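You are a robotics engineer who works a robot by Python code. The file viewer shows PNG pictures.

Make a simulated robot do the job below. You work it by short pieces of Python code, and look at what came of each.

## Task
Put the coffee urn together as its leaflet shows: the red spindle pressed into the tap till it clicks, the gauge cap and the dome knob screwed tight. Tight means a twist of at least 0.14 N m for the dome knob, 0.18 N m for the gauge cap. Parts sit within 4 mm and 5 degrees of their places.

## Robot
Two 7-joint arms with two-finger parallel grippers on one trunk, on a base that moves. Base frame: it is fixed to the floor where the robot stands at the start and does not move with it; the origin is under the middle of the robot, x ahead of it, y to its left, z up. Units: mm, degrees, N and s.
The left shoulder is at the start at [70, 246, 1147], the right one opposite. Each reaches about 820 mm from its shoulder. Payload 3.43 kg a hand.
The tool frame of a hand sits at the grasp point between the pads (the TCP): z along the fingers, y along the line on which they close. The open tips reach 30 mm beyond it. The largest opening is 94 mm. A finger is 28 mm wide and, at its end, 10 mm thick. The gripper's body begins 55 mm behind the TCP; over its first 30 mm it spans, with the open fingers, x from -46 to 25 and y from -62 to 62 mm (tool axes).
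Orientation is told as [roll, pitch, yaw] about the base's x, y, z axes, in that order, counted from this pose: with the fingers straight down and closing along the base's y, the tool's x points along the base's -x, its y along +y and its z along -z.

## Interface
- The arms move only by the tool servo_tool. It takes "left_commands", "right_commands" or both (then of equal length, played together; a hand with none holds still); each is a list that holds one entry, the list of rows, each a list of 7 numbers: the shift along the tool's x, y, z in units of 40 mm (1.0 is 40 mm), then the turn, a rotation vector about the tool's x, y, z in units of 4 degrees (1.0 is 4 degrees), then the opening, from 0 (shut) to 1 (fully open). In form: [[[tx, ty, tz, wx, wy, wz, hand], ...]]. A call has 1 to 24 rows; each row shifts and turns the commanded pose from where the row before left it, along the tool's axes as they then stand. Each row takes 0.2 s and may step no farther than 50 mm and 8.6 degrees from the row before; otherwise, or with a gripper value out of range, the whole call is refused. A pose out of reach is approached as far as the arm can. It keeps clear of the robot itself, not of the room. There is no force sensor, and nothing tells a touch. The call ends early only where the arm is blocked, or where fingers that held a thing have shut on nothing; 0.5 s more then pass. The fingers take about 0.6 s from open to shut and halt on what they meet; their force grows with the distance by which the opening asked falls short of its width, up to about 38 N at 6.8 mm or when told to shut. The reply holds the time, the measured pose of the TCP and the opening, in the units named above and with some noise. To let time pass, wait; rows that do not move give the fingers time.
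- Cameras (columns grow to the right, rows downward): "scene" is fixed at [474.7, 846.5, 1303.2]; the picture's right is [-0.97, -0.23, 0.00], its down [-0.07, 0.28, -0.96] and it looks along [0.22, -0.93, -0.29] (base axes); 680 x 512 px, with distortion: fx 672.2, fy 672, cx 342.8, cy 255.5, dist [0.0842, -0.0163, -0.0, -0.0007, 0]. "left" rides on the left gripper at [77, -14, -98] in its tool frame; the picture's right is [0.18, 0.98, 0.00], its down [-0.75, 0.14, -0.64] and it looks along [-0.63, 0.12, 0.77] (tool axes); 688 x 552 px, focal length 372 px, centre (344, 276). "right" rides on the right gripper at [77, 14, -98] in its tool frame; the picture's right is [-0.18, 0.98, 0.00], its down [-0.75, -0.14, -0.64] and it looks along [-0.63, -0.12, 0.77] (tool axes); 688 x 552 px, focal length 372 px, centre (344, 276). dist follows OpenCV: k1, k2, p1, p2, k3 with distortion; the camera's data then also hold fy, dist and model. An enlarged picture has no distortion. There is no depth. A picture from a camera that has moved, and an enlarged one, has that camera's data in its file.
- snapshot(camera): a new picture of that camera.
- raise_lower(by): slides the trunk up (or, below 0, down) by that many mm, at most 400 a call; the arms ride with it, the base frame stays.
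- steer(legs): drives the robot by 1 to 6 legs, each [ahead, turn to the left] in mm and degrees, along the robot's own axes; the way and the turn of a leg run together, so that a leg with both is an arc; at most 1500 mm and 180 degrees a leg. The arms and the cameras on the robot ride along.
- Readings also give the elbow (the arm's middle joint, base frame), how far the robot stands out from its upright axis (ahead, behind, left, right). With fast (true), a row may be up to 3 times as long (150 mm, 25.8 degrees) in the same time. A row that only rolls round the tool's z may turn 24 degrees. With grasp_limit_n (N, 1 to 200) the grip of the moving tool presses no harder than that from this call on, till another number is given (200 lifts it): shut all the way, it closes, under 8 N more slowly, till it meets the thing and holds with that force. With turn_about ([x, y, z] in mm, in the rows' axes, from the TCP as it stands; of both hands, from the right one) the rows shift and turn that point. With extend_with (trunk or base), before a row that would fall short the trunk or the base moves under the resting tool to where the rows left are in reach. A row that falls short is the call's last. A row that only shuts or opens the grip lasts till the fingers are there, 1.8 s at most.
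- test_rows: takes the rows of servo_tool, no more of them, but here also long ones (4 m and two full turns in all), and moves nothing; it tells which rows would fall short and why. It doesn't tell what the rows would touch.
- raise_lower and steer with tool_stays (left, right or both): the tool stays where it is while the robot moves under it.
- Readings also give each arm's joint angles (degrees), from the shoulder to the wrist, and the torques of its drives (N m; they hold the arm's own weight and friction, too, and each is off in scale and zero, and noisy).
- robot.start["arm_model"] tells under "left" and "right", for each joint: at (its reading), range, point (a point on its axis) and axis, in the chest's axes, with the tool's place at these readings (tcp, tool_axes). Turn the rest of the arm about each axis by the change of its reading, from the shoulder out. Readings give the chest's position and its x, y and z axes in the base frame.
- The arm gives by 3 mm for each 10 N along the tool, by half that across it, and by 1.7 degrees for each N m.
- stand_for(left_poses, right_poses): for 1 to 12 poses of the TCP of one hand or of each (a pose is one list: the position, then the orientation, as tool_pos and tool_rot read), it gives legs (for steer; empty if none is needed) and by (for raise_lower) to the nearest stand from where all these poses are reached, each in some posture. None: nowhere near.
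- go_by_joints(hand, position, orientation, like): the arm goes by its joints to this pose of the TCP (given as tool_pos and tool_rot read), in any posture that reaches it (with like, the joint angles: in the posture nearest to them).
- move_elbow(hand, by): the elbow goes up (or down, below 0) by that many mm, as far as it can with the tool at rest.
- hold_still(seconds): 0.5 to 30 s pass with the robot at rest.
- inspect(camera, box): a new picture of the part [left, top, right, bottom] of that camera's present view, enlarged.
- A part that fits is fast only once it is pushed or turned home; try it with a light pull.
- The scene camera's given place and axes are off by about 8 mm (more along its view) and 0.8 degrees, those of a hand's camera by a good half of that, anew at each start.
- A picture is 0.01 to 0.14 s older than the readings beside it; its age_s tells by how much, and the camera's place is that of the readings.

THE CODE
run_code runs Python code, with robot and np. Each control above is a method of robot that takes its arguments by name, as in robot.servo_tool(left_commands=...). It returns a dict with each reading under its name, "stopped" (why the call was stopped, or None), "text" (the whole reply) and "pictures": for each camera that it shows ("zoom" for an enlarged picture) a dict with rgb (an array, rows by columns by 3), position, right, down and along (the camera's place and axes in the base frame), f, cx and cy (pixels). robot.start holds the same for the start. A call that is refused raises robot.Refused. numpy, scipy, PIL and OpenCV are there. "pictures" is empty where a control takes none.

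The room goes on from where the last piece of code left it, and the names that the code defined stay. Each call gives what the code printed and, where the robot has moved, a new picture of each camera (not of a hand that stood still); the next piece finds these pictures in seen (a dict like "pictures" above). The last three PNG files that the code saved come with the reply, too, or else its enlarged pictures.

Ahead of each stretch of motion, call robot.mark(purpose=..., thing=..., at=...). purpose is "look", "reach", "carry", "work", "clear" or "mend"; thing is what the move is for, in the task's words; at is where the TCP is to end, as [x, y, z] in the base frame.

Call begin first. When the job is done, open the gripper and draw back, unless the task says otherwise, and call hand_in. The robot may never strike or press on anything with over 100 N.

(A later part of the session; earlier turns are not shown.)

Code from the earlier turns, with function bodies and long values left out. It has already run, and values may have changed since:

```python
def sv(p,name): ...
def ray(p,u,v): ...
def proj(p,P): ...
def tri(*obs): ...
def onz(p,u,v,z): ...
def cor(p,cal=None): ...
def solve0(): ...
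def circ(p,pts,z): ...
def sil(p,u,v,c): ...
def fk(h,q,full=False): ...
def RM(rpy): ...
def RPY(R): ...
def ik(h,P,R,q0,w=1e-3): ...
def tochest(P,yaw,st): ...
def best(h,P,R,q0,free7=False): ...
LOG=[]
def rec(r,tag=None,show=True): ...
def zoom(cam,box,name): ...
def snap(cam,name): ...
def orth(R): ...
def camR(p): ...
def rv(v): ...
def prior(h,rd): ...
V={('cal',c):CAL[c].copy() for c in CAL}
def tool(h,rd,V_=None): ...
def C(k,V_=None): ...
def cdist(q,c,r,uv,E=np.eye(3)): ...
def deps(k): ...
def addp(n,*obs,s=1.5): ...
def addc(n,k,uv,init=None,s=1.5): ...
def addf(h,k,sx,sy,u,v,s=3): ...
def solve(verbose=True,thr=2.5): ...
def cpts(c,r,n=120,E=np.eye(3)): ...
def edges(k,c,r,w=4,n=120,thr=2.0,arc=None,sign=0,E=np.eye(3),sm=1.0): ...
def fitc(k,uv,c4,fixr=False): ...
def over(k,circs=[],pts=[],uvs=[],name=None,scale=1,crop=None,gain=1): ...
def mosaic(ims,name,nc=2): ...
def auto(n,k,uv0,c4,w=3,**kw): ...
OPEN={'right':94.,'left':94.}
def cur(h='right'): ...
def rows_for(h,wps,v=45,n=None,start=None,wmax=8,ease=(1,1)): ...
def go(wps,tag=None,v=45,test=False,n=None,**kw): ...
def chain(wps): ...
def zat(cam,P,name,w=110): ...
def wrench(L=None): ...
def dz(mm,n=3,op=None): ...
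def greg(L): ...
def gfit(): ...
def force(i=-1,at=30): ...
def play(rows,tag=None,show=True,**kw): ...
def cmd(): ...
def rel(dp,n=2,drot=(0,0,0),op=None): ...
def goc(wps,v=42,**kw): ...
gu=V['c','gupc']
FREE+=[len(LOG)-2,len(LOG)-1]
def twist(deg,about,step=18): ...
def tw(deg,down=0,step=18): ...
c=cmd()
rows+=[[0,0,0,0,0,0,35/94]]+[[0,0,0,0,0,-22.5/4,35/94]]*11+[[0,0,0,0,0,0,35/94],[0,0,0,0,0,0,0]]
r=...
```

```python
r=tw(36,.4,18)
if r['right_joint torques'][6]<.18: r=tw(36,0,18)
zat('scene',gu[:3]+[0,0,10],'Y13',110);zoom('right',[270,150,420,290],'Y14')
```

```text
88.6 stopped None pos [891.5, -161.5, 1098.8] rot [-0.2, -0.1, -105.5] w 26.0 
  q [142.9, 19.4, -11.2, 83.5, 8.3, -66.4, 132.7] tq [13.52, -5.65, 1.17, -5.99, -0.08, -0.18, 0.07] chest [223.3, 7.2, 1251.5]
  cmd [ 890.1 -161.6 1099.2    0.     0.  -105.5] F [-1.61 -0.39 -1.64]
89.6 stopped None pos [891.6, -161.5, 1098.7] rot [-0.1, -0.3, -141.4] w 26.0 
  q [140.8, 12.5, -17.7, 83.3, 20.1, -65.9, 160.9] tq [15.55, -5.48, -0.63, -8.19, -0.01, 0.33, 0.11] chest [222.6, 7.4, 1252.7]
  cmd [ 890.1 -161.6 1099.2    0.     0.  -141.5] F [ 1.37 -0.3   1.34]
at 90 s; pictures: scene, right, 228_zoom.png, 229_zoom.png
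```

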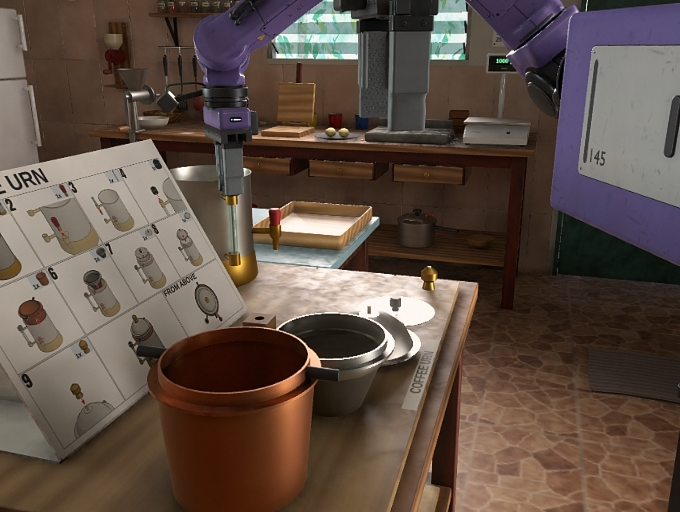

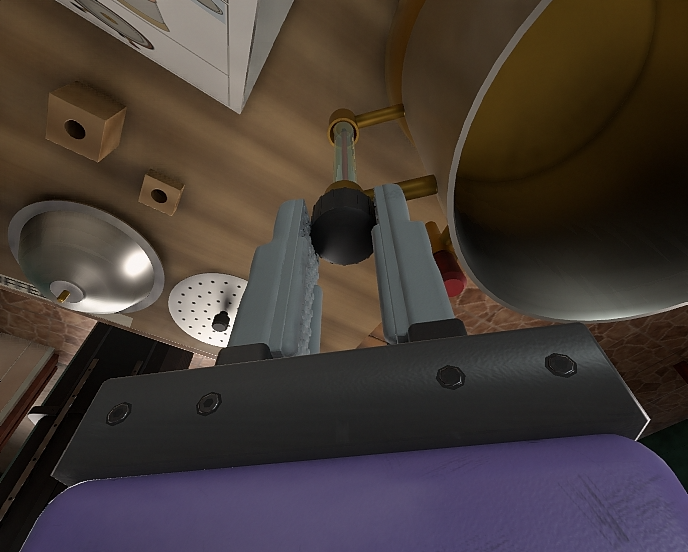

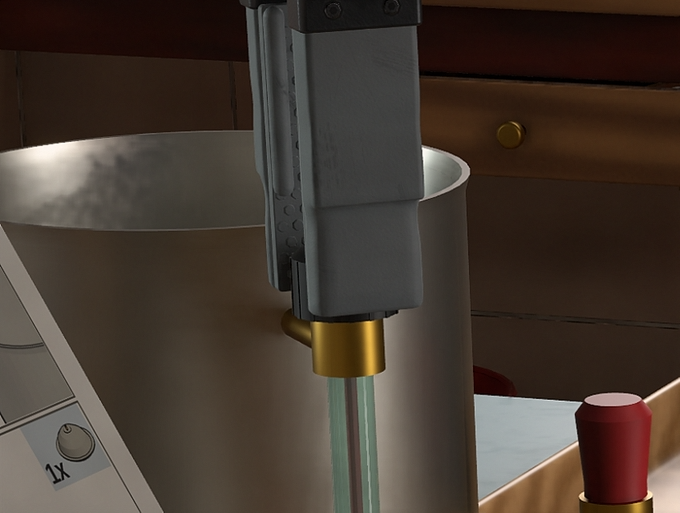

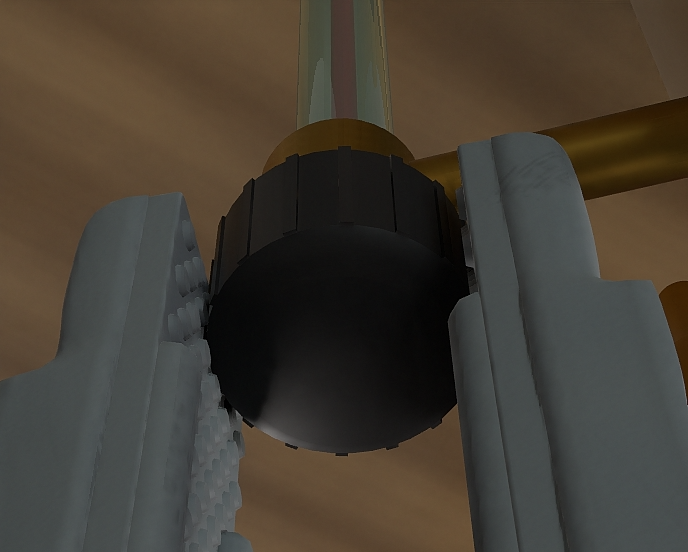

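```python
def rewind(n,op=35,lim=18):
    return play([[0,0,0,0,0,0,op/94]]+[[0,0,0,0,0,-22.5/4,op/94]]*n+[[0,0,0,0,0,0,op/94],[0,0,0,0,0,0,0]],grasp_limit_n=lim)
r=rewind(11)
zoom('right',[270,150,420,290],'Y15')
r=tw(54,.5,18)
for i in range(4):
    if r['right_joint torques'][6]>.18 or r['stopped']: break
    r=tw(42,0,21)
zat('scene',gu[:3]+[0,0,10],'Y16',110);zoom('right',[270,150,420,290],'Y17')
```

```text
93.8 stopped None pos [891.6, -161.7, 1098.4] rot [0.3, 0.1, 105.9] w 26.3 
  q [135.2, 54.3, 30.9, 83.2, -35.9, -89.8, -43.1] tq [13.4, -7.33, 7.75, -4.29, -0.17, 0.15, 0.04] chest [222.0, 6.6, 1251.5]
  cmd [ 890.1 -161.6 1099.2    0.     0.   106. ] F [ 0.82  0.04 -0.38]
95.4 stopped None pos [891.5, -160.9, 1098.5] rot [0.1, 0.4, 52.0] w 26.2 
  q [139.9, 48.0, 20.2, 83.3, -29.7, -83.1, 4.9] tq [13.24, -8.42, 7.42, -4.4, 0.6, 0.19, 0.08] chest [222.2, 6.8, 1251.5]
  cmd [ 890.1 -161.6 1098.7    0.     0.    52. ] F [-1.88  2.09  0.17]
96.4 stopped None pos [891.5, -160.7, 1098.3] rot [0.0, 0.4, 10.3] w 26.2 
  q [142.6, 40.7, 10.7, 83.1, -21.6, -76.9, 39.6] tq [14.24, -7.92, 5.71, -5.82, -0.08, 0.25, 0.08] chest [222.1, 7.0, 1251.5]
  cmd [ 890.1 -161.6 1098.7    0.     0.    10. ] F [0.74 0.36 0.02]
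97.4 stopped None pos [891.6, -160.6, 1098.2] rot [-0.2, 0.3, -32.0] w 26.2 
  q [143.6, 33.3, 2.5, 83.0, -12.3, -72.0, 74.2] tq [15.05, -7.29, 4.72, -8.25, -0.32, 0.18, 0.1] chest [222.0, 7.2, 1251.7]
  cmd [ 890.1 -161.6 1098.7    0.     0.   -32. ] F [ 1.86 -0.81  2.8 ]
98.4 stopped None pos [891.6, -160.6, 1098.1] rot [-0.3, 0.1, -73.9] w 26.2 
  q [143.5, 24.9, -5.9, 83.2, -0.3, -67.8, 107.1] tq [15.72, -6.86, 1.62, -8.37, -0.48, 0.3, 0.09] chest [221.8, 7.8, 1251.5]
  cmd [ 890.1 -161.6 1098.7    0.     0.   -74. ] F [ 2.32 -2.01  2.02]
99.4 stopped None pos [891.8, -162.1, 1098.8] rot [-0.4, 0.0, -115.8] w 26.2 
  q [142.1, 17.1, -13.4, 83.2, 12.4, -66.0, 140.3] tq [15.77, -6.19, -0.44, -9.07, -0.38, 0.19, 0.08] chest [221.9, 7.9, 1251.0]
  cmd [ 890.1 -161.6 1098.7    0.     0.  -116. ] F [ 1.74 -2.27  3.11]
at 99 s; pictures: scene, right, 232_zoom.png, 238_zoom.png, 239_zoom.png
```

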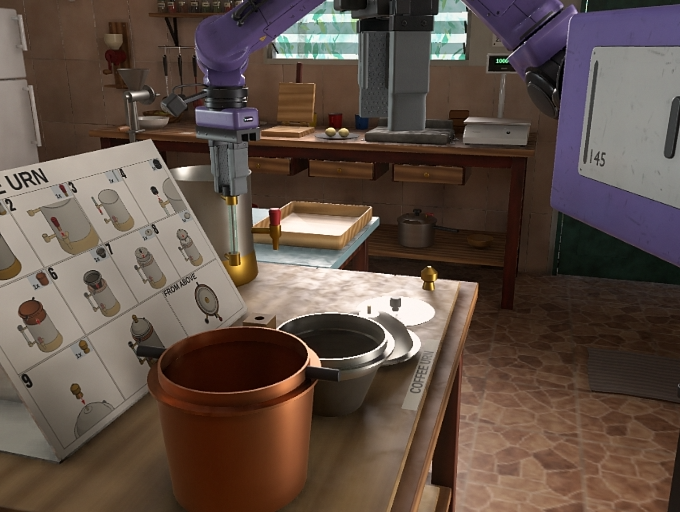

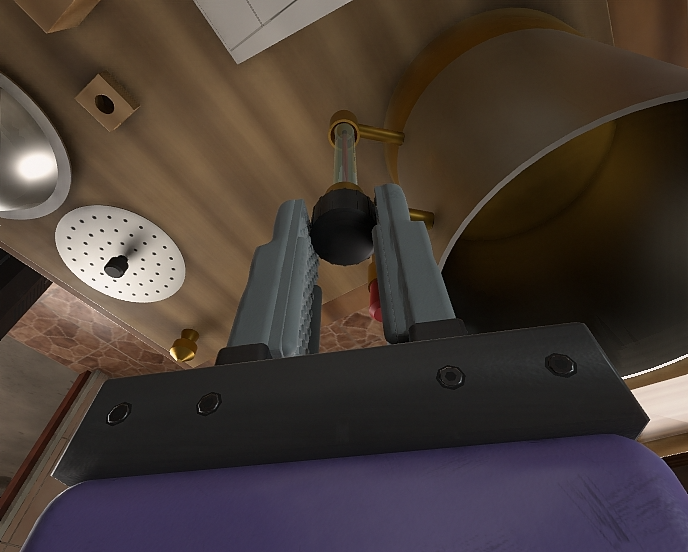

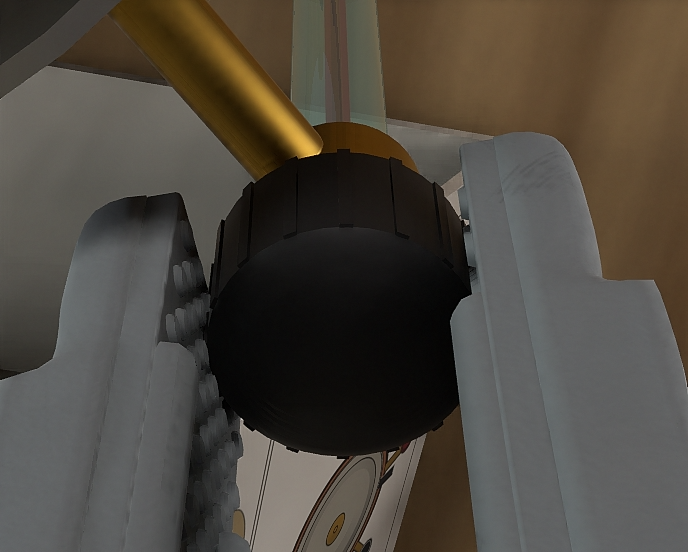

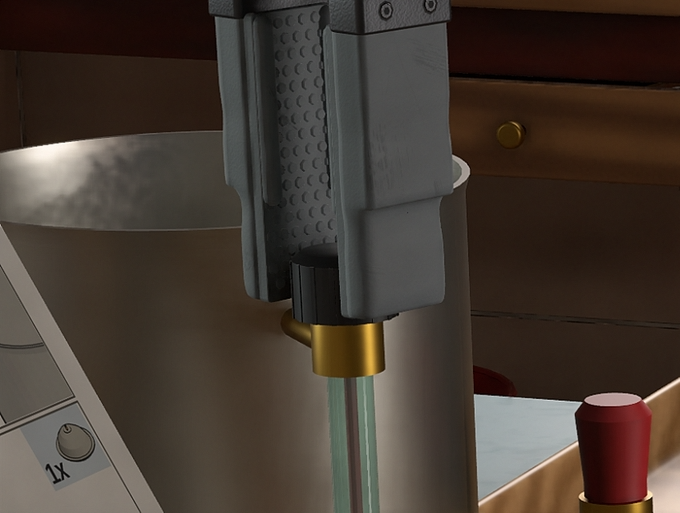

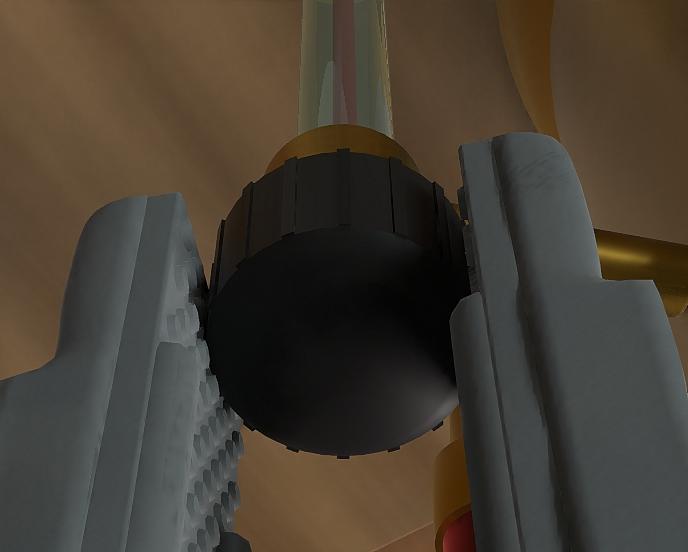

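```python
r=tw(30,1.2,15)
zat('scene',gu[:3]+[0,0,10],'Y18',110);zoom('right',[270,150,420,290],'Y19')
```

```text
100.5 stopped None pos [891.9, -162.1, 1098.7] rot [-0.1, -0.3, -145.7] w 26.2 
  q [139.6, 10.1, -20.2, 83.0, 24.9, -66.2, 162.6] tq [14.73, -4.91, -2.09, -7.72, -0.46, 0.03, 0.09] chest [221.6, 7.8, 1252.0]
  cmd [ 890.1 -161.6 1097.5    0.     0.  -146. ] F [ 0.53 -2.47  0.63]
at 101 s; pictures: scene, right, 242_zoom.png, 243_zoom.png
```

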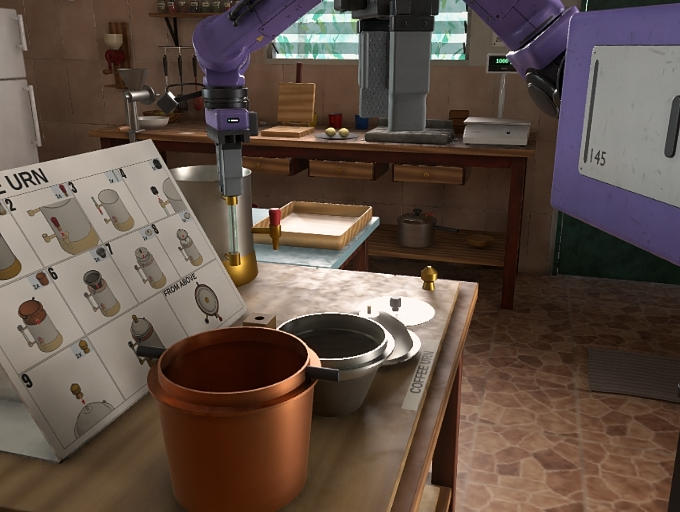

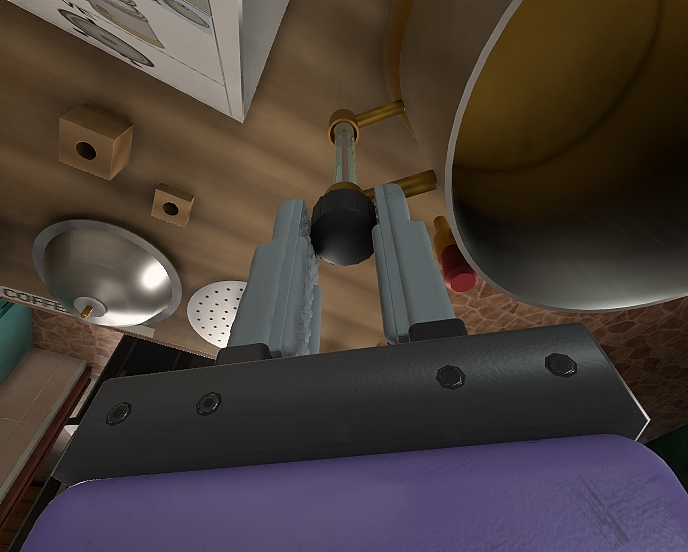

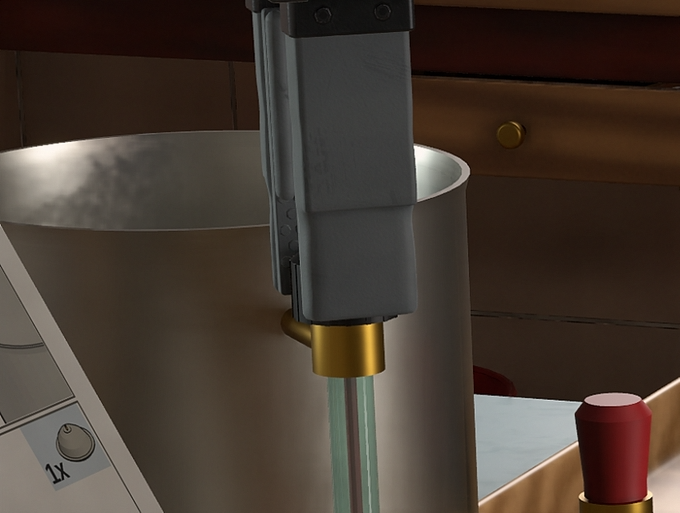

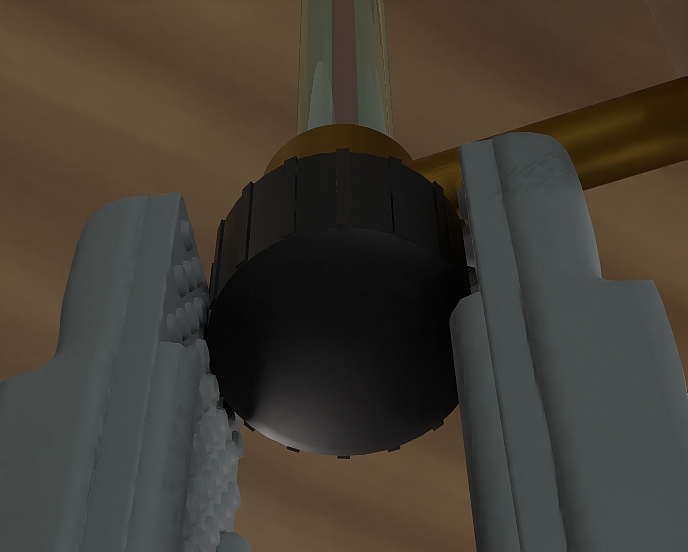

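```python
r=rewind(9)
zoom('right',[270,150,420,290],'Y20')
for i in range(5):
    r=twist(40,[-.8,0,0],20)
    if r['right_joint torques'][6]>.16 or r['stopped']: break
zat('scene',gu[:3]+[0,0,10],'Y21',110);zoom('right',[270,150,420,290],'Y22')
```

```text
104.6 stopped None pos [890.2, -161.7, 1097.6] rot [0.1, 0.3, 56.7] w 25.7 
  q [140.3, 46.8, 18.5, 83.2, -28.7, -81.8, -0.9] tq [14.13, -7.67, 6.21, -5.2, -0.23, 0.2, 0.08] chest [221.7, 7.6, 1251.5]
  cmd [ 890.1 -161.6 1097.5    0.     0.    56.5] F [ 1.08 -0.22 -0.51]
105.7 stopped None pos [890.2, -161.8, 1097.5] rot [0.2, 0.3, 16.7] w 25.6 
  q [142.7, 39.9, 9.6, 83.3, -20.7, -75.9, 32.2] tq [13.97, -8.07, 5.86, -5.34, 0.39, 0.27, 0.08] chest [222.2, 6.9, 1251.3]
  cmd [ 889.77 -161.16 1097.5     0.      0.     16.5 ] F [-0.74  1.79 -0.18] twist 0.08
106.7 stopped None pos [890.2, -161.6, 1097.3] rot [-0.2, 0.1, -23.6] w 25.6 
  q [143.6, 31.9, 1.2, 83.4, -11.0, -70.7, 64.8] tq [14.23, -6.9, 5.55, -5.37, 0.82, 0.44, 0.1] chest [222.2, 6.4, 1251.7]
  cmd [ 889.81 -160.61 1097.5     0.      0.    -23.5 ] F [-1.35  4.06 -0.71] twist 0.1
107.7 stopped None pos [890.3, -161.6, 1097.1] rot [-0.1, 0.1, -63.5] w 25.6 
  q [143.0, 24.1, -6.5, 83.2, 0.7, -67.3, 95.9] tq [15.35, -7.61, 4.31, -7.84, 0.7, 0.47, 0.09] chest [221.7, 7.0, 1253.6]
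  cmd [ 890.18 -160.22 1097.5     0.      0.    -63.5 ] F [0.24 3.71 2.27] twist 0.09
108.8 stopped None pos [890.8, -161.2, 1096.9] rot [-0.2, -0.2, -103.6] w 25.6 
  q [141.7, 16.7, -13.4, 83.2, 12.5, -65.8, 128.1] tq [15.41, -6.8, 2.66, -8.57, 0.7, 0.51, 0.09] chest [222.3, 6.5, 1252.0]
  cmd [ 890.73 -160.15 1097.5     0.      0.   -103.5 ] F [1.03 3.8  1.89] twist 0.09
109.8 stopped None pos [890.9, -161.3, 1096.8] rot [-0.3, -0.1, -143.4] w 25.6 
  q [139.3, 9.6, -20.6, 83.0, 25.9, -66.2, 159.7] tq [16.04, -5.86, 0.12, -9.04, 0.5, 0.42, 0.07] chest [222.3, 6.7, 1252.0]
  cmd [ 891.18 -160.46 1097.5     0.      0.   -143.5 ] F [1.4  2.52 2.65] twist 0.07
at 110 s; pictures: scene, 246_zoom.png, 252_zoom.png, 253_zoom.png
```

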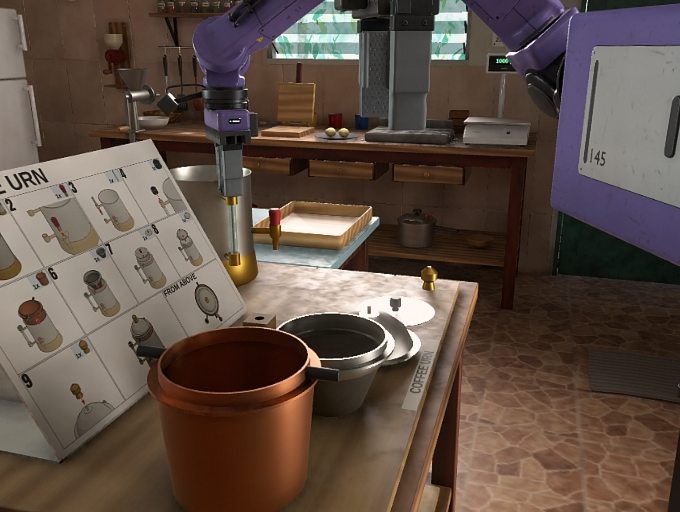

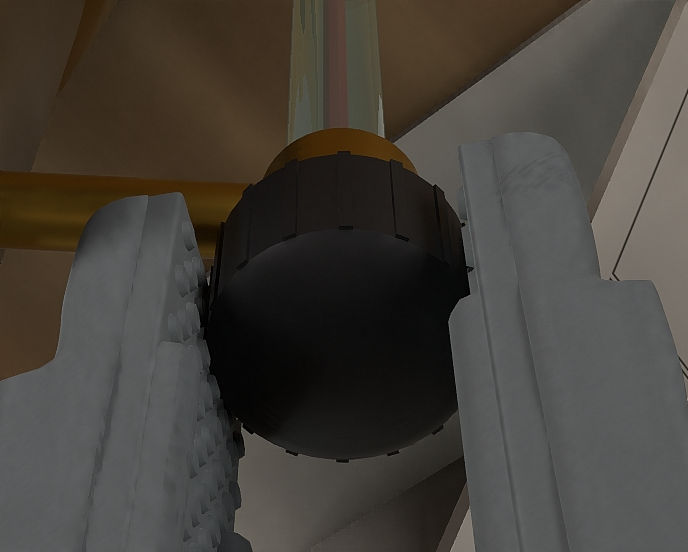

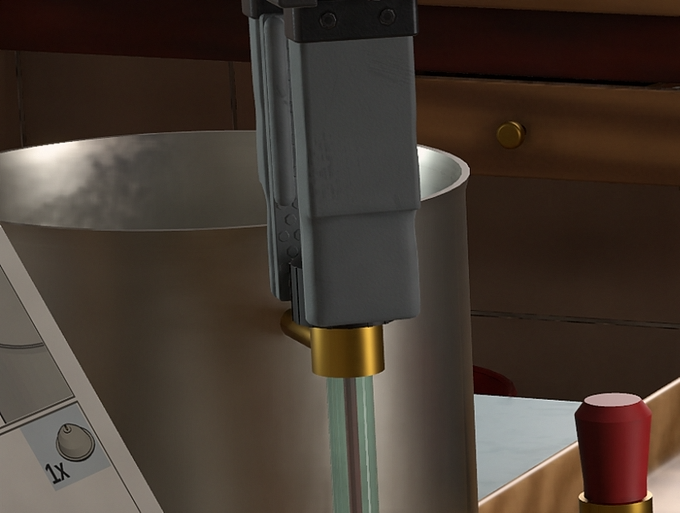

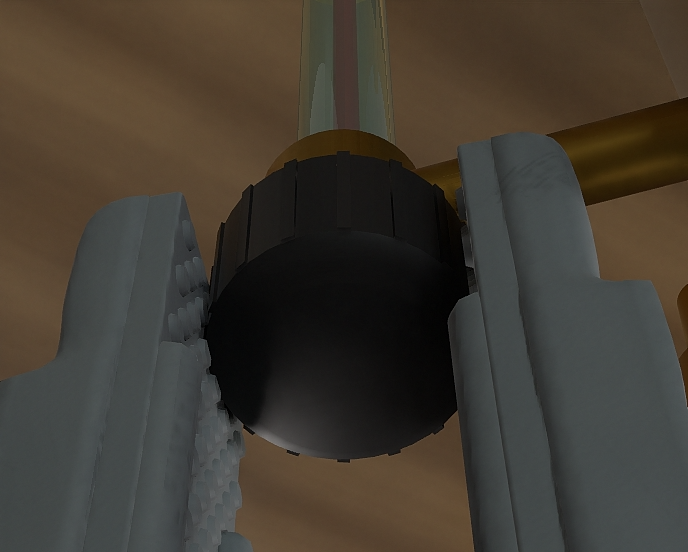

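```python
c=cmd()
rows=rel([890.0-c[0],-161.6-c[1],-1.0],1,op=35);rows[0][6]=35/94
r=play(rows+[[0,0,0,0,0,0,35/94]]+[[0,0,0,0,0,-22.5/4,35/94]]*14+[[0,0,0,0,0,0,35/94],[0,0,0,0,0,0,0]],grasp_limit_n=18)
zoom('right',[270,150,420,290],'Y23')
for i in range(5):
    r=tw(62,.3 if i else 0,21)
    if r['right_joint torques'][6]>.16 or r['stopped']: break
zat('scene',gu[:3]+[0,0,10],'Y24',110);zoom('right',[270,150,420,290],'Y25')
```

```text
114.7 stopped None pos [891.5, -160.9, 1095.3] rot [0.2, -0.2, 171.6] w 26.0 
  q [129.3, 58.4, 40.5, 83.1, -40.2, -94.5, -104.9] tq [15.27, -6.44, 9.0, -3.53, -0.27, 0.18, 0.04] chest [221.6, 10.2, 1251.5]
  cmd [ 890.  -161.6 1096.5    0.     0.   171.5] F [ 0.89 -0.12  2.38]
116.1 stopped None pos [890.2, -161.9, 1095.7] rot [0.2, 0.0, 109.6] w 26.0 
  q [135.0, 54.2, 30.4, 83.3, -36.1, -88.8, -47.3] tq [15.53, -7.74, 8.16, -5.05, -0.27, 0.2, 0.1] chest [220.3, 6.5, 1251.1]
  cmd [ 890.  -161.6 1096.5    0.     0.   109.5] F [ 1.48 -0.3   2.64]
117.6 stopped None pos [892.1, -161.8, 1094.9] rot [0.2, 0.1, 47.5] w 26.0 
  q [141.1, 45.4, 16.0, 83.5, -27.0, -79.8, 6.5] tq [15.32, -8.24, 6.64, -6.69, -0.14, 0.15, 0.08] chest [222.1, 8.0, 1252.2]
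  cmd [ 890.  -161.6 1096.2    0.     0.    47.5] F [ 1.16 -0.47  2.96]
119.3 stopped None pos [891.2, -161.3, 1095.0] rot [-0.1, 0.3, -14.1] w 25.9 
  q [143.4, 33.8, 3.0, 83.4, -13.4, -71.6, 57.0] tq [15.07, -7.3, 4.57, -7.34, 0.09, 0.17, 0.12] chest [222.0, 8.1, 1252.7]
  cmd [ 890.  -161.6 1095.9    0.     0.   -14.5] F [0.43 0.24 2.15]
120.8 stopped None pos [891.1, -161.3, 1095.7] rot [-0.2, -0.2, -76.3] w 25.9 
  q [142.9, 22.0, -8.7, 83.5, 3.8, -66.3, 106.1] tq [15.42, -5.56, 0.74, -7.12, -0.16, -0.34, 0.21] chest [222.5, 8.4, 1252.6]
  cmd [ 890.  -161.6 1095.6    0.     0.   -76.5] F [-1.76 -1.9   2.41]
at 121 s; pictures: scene, right, 256_zoom.png, 261_zoom.png, 262_zoom.png
```

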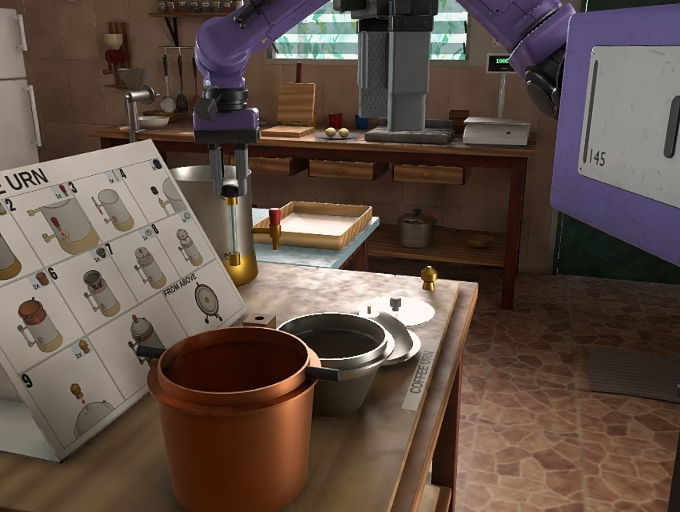

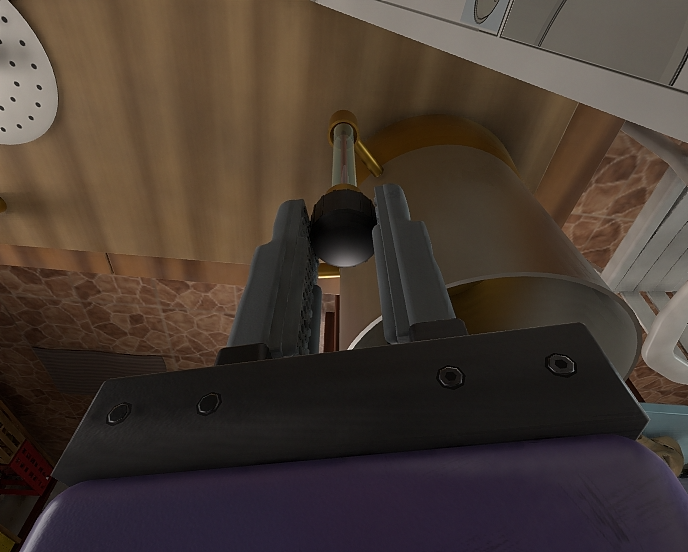

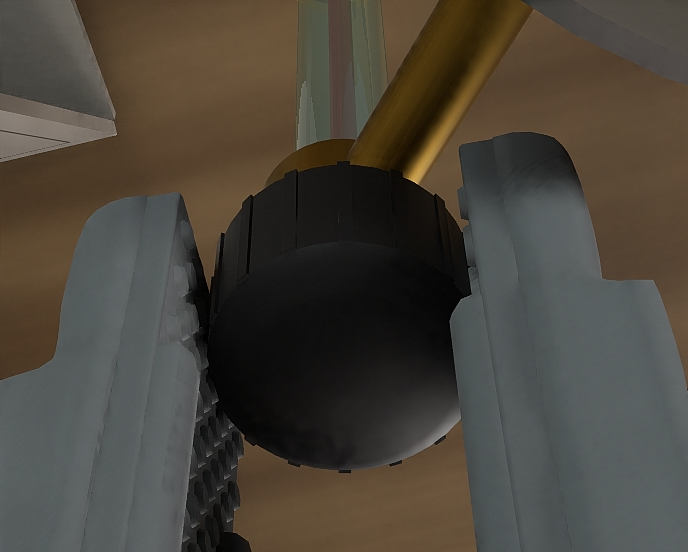

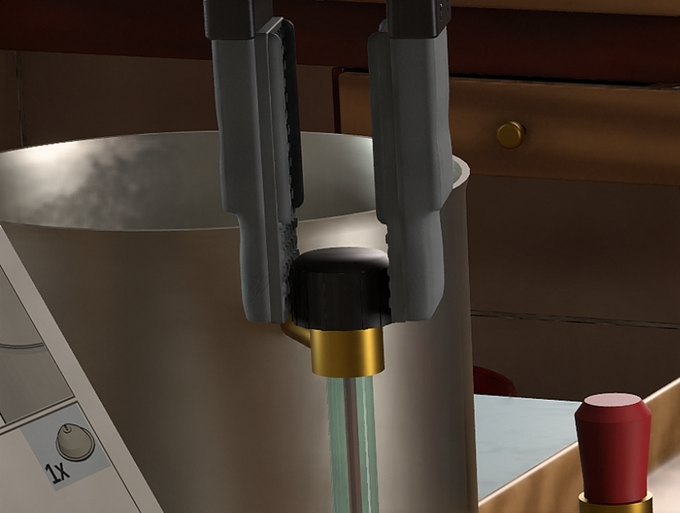

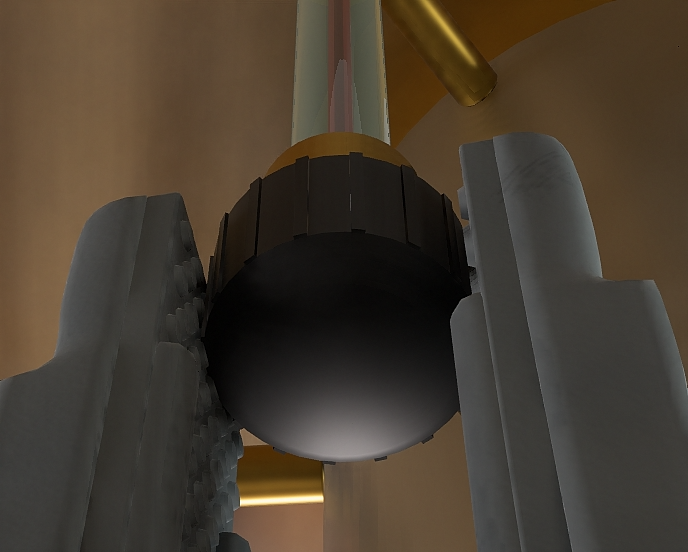

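```python
r=play([[0,0,0,0,0,0,0]]+[[0,0,0,0,0,6/4,0]]*2,grasp_limit_n=36)
zoom('right',[270,150,420,290],'Y26')
if r['right_joint torques'][6]<.31:
    r=play([[0,0,0,0,0,6/4,0]]*2)
    zoom('right',[270,150,420,290],'Y27')
zat('scene',gu[:3]+[0,0,10],'Y28',110)
```

```text
121.9 stopped None pos [890.9, -161.2, 1095.8] rot [0.0, -0.1, -87.8] w 25.8 
  q [142.7, 19.6, -11.1, 83.9, 7.7, -65.3, 114.7] tq [14.1, -5.41, 0.23, -5.44, 0.04, -0.39, 0.38] chest [222.6, 7.9, 1251.9]
  cmd [ 890.  -161.6 1095.6    0.     0.   -88.5] F [-2.9  -1.02 -0.91]
at 122 s; pictures: scene, right, 265_zoom.png, 266_zoom.png
```

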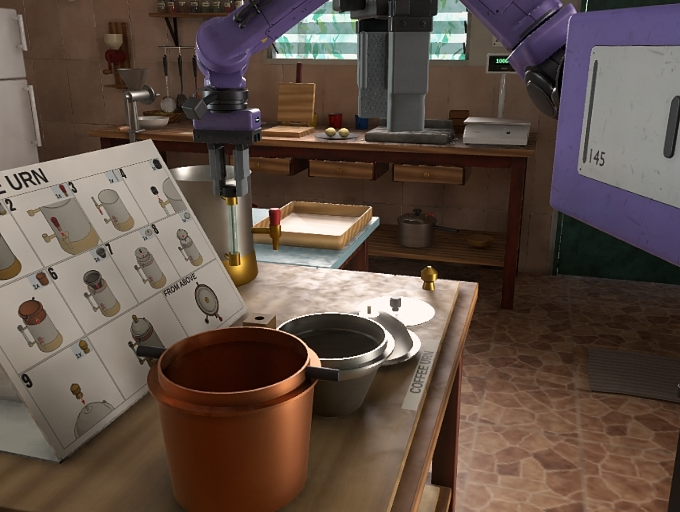

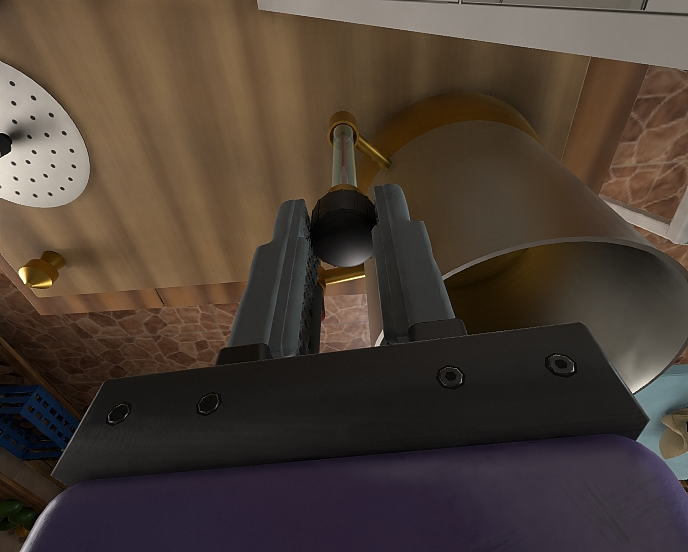

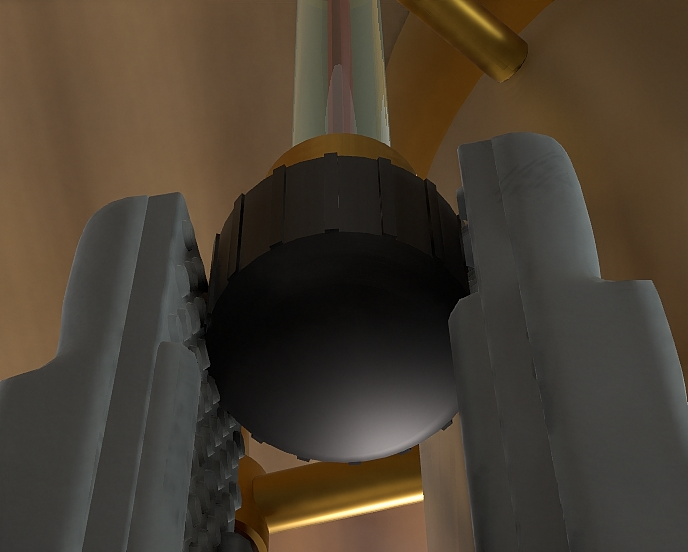

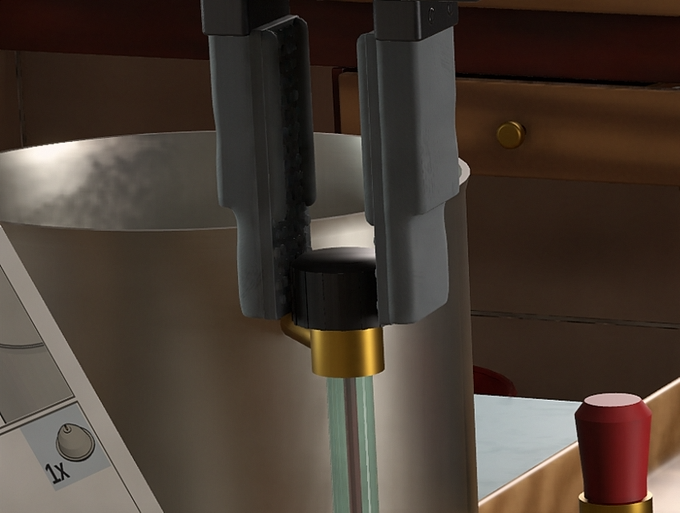

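```python
addp('hand2',('pot',79,93),('A6',190,514),s=2)
addc('pot_fl','A6',[(108,295),(340,93),(578,305),(160,155),(130,388),(550,400)],[699.6,304.5,1009,80])
addc('pot_fl','pot',[(103,167),(140,218),(300,251),(440,228),(520,193),(557,130)])
solve(['hand1','hand2','pot_in','pot_fl','urn','tapc','gupc','bask','bask_fl','bask_led','spr','spr_top','dome','stud_top'])
ang=lambda a:np.degrees(np.arctan2(a[1],a[0]))%360
print('handles',ang(V['p','hand1']-V['p','hand2']),ang(V['p','hand1'][:2]-V['c','pot_in'][:2]),'tap',ang(V['c','tapc']-V['c','urn']),'gauge',ang(V['c','gupc']-V['c','urn']))
# leaflet plane from triangulated points
LP=[tri((C('H3'),*a),(C('A4'),*b),(C('above'),220+c[0]/3,80+c[1]/3))[0] for a,b,c in [((305,309),(323,262),(325,489)),((262,66),(327,144),(590,855)),((492,134),(430,209),(324,890)),((307,98),(346,166),(516,832)),((303,537),(300,362),(127,146))]]
LP=np.array(LP);print(LP)
u=lambda v:v/np.linalg.norm(v)
h=u(LP[3]-LP[4]);print('leaflet: handle-tap',np.degrees(np.arccos(h@u(LP[1]-LP[0]))),'handle-gauge',np.degrees(np.arccos(h@u(LP[2]-LP[0]))))
pc=V['c','pot_in'][:2];uc=V['c','urn'][:2];e=68*np.array([np.cos(np.radians(245)),np.sin(np.radians(245))])
chain([[890,-161,1130,0,0,-88],[*(pc+e),1085,0,0,-25],[*(pc+e),1040,0,0,-25],[*(pc+e),1150,0,0,-25],[760,-80,1245,0,0,-25],[*(uc+e),1256,0,0,-25],[*(uc+e),1112,0,0,-25]])
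```

```text
cost 117.6 big: [('pot_fl@A6', np.float64(3.4))]
('p', 'spr_top') [ 617.76 -151.26  915.06] +- [0.5 0.5 0.9]
('p', 'stud_top') [633.51  -9.19 955.28] +- [0.4 0.4 0.9]
('p', 'hand1') [ 599.03  310.1  1015.58] +- [0.6 0.8 1. ]
('c', 'urn') [ 970.14 -246.88 1081.56   76.96] +- [0.4 0.4 0.8 0.2]
('c', 'bask') [649.54 143.4  977.41  65.95] +- [0.4 0.6 0.8 0.2]
('c', 'dome') [633.48  -9.34 901.62  72.02] +- [0.4 0.3 0.9 0.1]
('c', 'spr') [ 617.69 -150.89  893.35   62.19] +- [0.3 0.4 0.8 0.1]
('c', 'pot_in') [ 698.99  306.05 1021.49   66.83] +- [0.5 0.6 0.8 0.1]
('c', 'bask_led') [649.55 143.22 957.32  58.41] +- [0.4 0.5 1.  0.2]
('c', 'bask_fl') [649.56 143.2  968.11  74.16] +- [0.4 0.5 0.9 0.1]
('c', 'tapc') [ 853.45 -262.4   991.51   10.51] +- [0.3 0.3 0.8 0. ]
('c', 'gupc') [ 891.45 -161.72 1069.39    9.14] +- [0.3 0.3 0.8 0. ]
('p', 'hand2') [ 800.53  302.15 1015.09] +- [0.9 0.9 1.1]
('c', 'pot_fl') [ 699.05  305.14 1010.95   79.48] +- [0.6 0.6 0.9 0.2]
handles 177.7414668497177 177.68099571610733 tap 187.57896347918717 gauge 132.73984284149154
[[876.2  -16.11 939.3 ]
 [858.19 -20.59 908.97]
 [866.07   9.74 917.83]
 [861.36 -14.63 912.96]
 [891.3  -17.47 965.42]]
leaflet: handle-tap 9.97474737305281 handle-gauge 44.907775190081
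every row is in reach
at 122 s; pictures: scene
```

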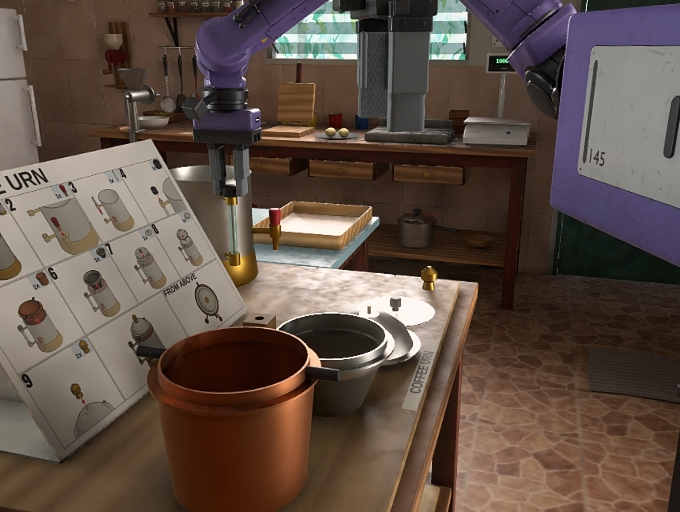

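```python
robot.mark(purpose="clear",thing="gauge cap",at=[891,-161,1124])
r=play([[0,0,0,0,0,0,36/94]]+dz(-28,2,op=36))
robot.mark(purpose="reach",thing="copper pot",at=[*(pc+e),1041.5])
rows=goc([[770,40,1125,0,0,-52,34],[*(pc+e+[-1,-1.5]),1085,0,0,-25,30],[*(pc+e+[-1,-1]),1064,0,0,-25,30]])
lc=cur('left');lrows=rows_for('left',[[425,405,lc[2],0,0,lc[5]]],v=40)
print(len(rows),len(lrows));lrows+=[[0,0,0,0,0,0,1.]]*(len(rows)-len(lrows))
t=robot.test_rows(right_commands=[rows],left_commands=[lrows])['text'];print(t)
if t.startswith('every'):
    r=play(rows,left_commands=[lrows])
    zat('scene',[*(pc+e),1030],'a1',130);zoom('right',[230,100,530,340],'a2');print(cur())
    P,T=tool('right',len(LOG)-1);w=r['right_gripper_width']/2+.75
    for k in ['a1']: print(k,[(sx,sy,proj(C(k),P+T@np.array([sx*13.8,sy*w,30]))[0].round(0)) for sx in(1,-1) for sy in (1,-1)])
    mosaic([over('a1',[V['c','pot_in'],V['c','pot_fl']]),over('a2',[V['c','pot_in'],V['c','pot_fl']])],'m1.png')
```

```text
123.4 stopped None pos [889.5, -162.1, 1124.1] rot [-0.5, -0.1, -88.4] w 35.9 
  q [145.2, 18.8, -11.7, 82.6, 9.9, -70.5, 116.6] tq [14.52, -6.04, 1.67, -7.84, 0.04, -0.02, 0.07] chest [221.9, 7.1, 1250.8]
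  cmd [ 890.  -161.6 1123.6    0.     0.   -88.5] F [-0.53  0.21  1.38]
14 8
left hand would fall short: row 8 (row 8: joint 1, 7 at its end (1 is at the shoulder); short by 11.0 mm and 0.0 degrees; another posture of the arm reaches the last pose; with extend_with the robot looks for a place from which the rows are in reach)
at 123 s; pictures: scene, right
```

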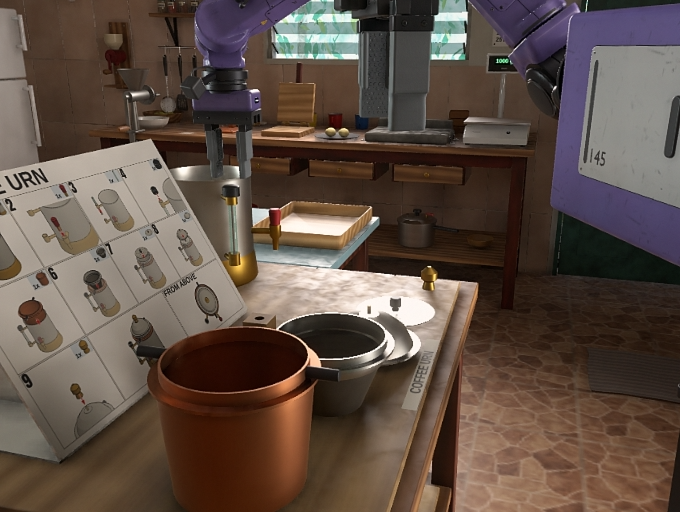

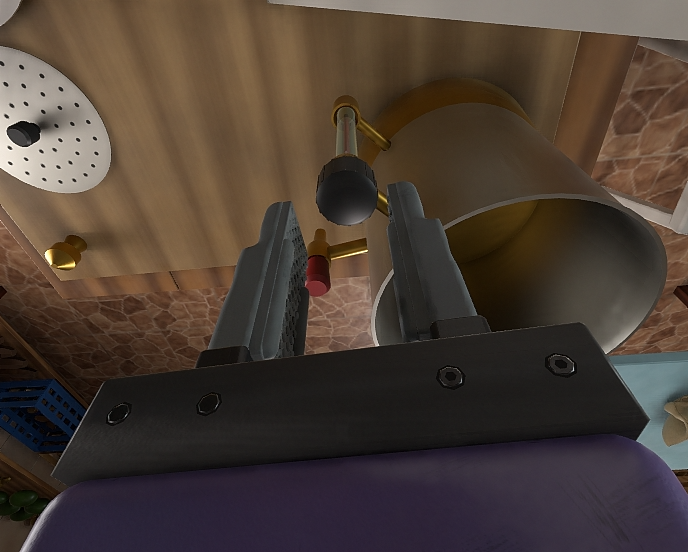

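```python
FREE.append(len(LOG)-1)
lrows=rows_for('left',[[440,420,1245,0,0,55]],v=40)
print(len(rows),len(lrows));lrows+=[[0,0,0,0,0,0,1.]]*(len(rows)-len(lrows))
t=robot.test_rows(right_commands=[rows],left_commands=[lrows])['text'];print(t)
if t.startswith('every'):
    r=play(rows,left_commands=[lrows])
    zat('scene',[*(pc+e),1030],'a1',130);zoom('right',[230,100,530,340],'a2');print(cur())
    P,T=tool('right',len(LOG)-1);w=r['right_gripper_width']/2+.75
    for k in ['a1']: print(k,[(sx,sy,proj(C(k),P+T@np.array([sx*13.8,sy*w,30]))[0].round(0)) for sx in(1,-1) for sy in (1,-1)])
    mosaic([over('a1',[V['c','pot_in'],V['c','pot_fl']]),over('a2',[V['c','pot_in'],V['c','pot_fl']])],'m1.png')
```

```text
14 8
every row is in reach
126.7 stopped None pos [669.3, 241.0, 1063.8] rot [-0.2, 0.3, -25.0] w 29.7 
  q [134.0, -14.0, 32.1, 81.0, 0.3, -63.6, 108.8] tq [14.31, 5.4, 2.15, -6.64, -0.09, 0.15, -0.01] chest [221.4, 7.9, 1249.5]
  cmd [ 669.25  243.42 1064.      0.      0.    -25.  ] F [ 0.34  0.02 -0.75]
[ 668.66  240.69 1063.71   -0.19    0.24  -25.  ]
a1 [(1, 1, array([352., 274.])), (1, -1, array([462., 222.])), (-1, 1, array([246., 238.])), (-1, -1, array([357., 189.]))]
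at 127 s; pictures: scene, right, left, m1.png
```

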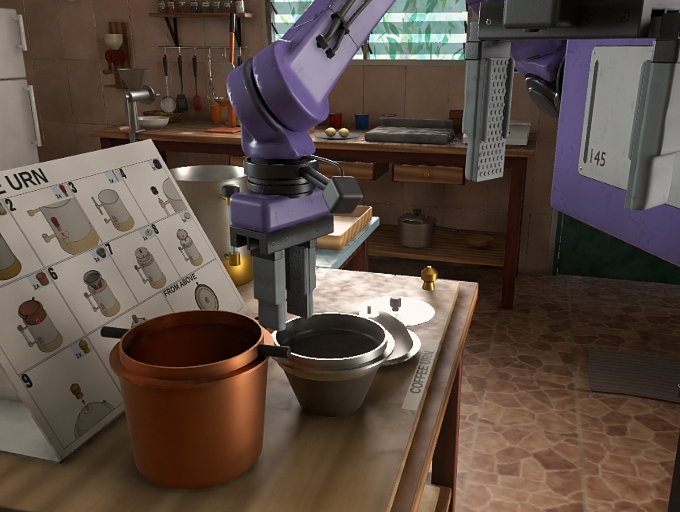

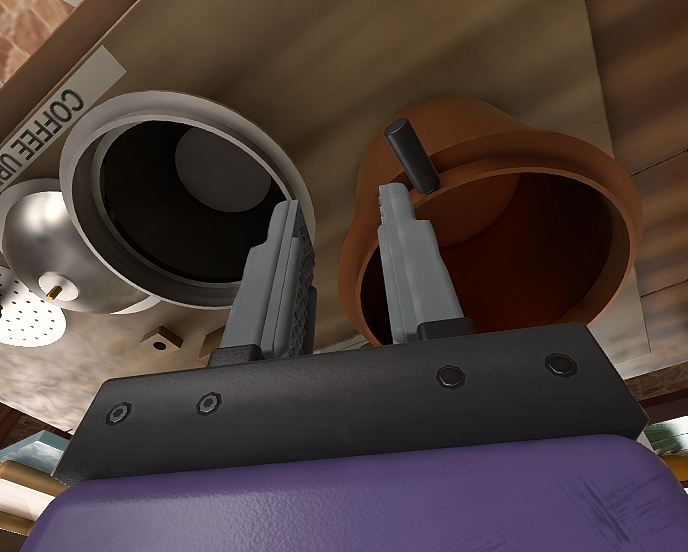

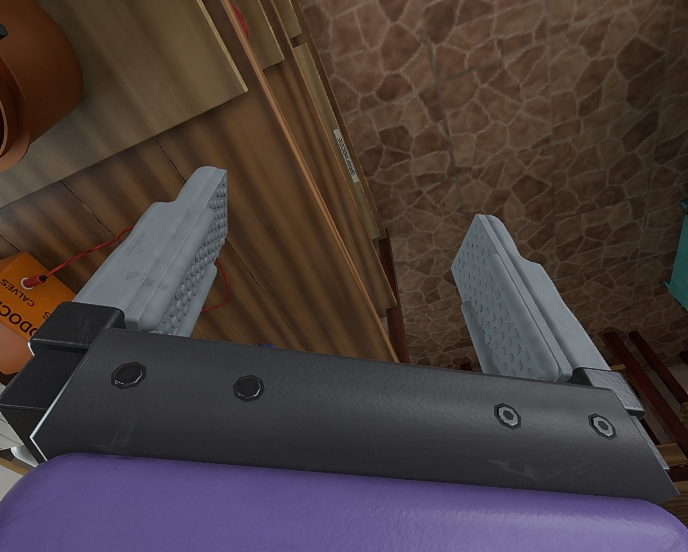

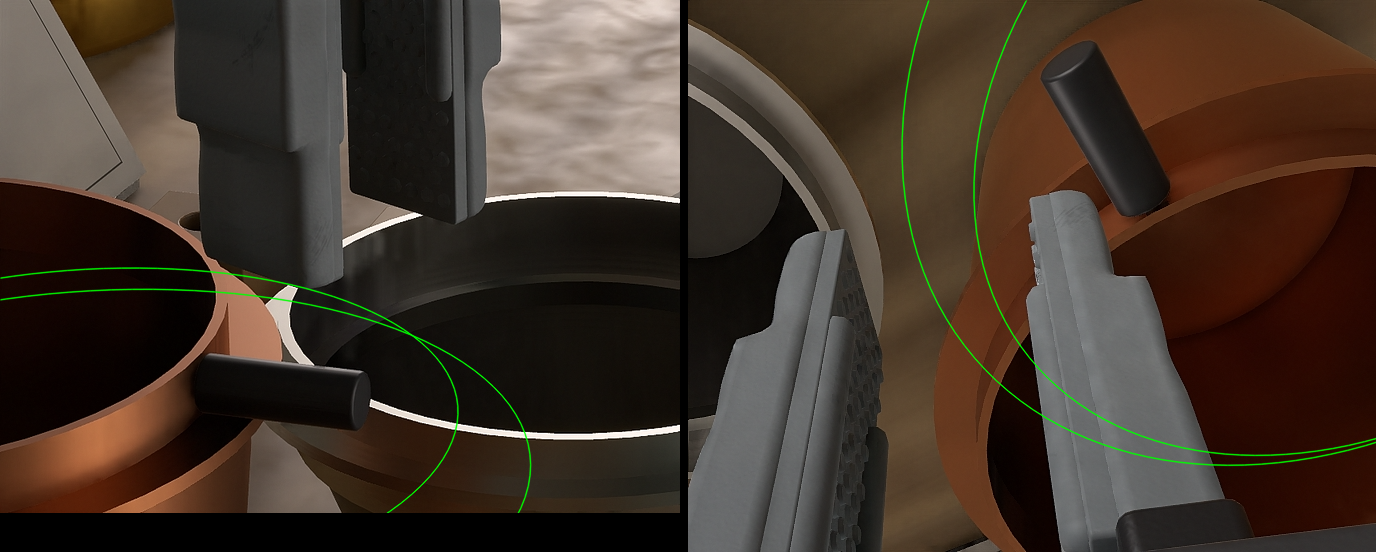

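```python
FREE.append(len(LOG)-1)
zoom('scene',[90,295,305,495],'b1');zoom('right',[330,90,660,355],'b2');zoom('right',[45,80,335,315],'b3')
```

```text
at 127 s; pictures: 278_zoom.png, 279_zoom.png, 280_zoom.png
```

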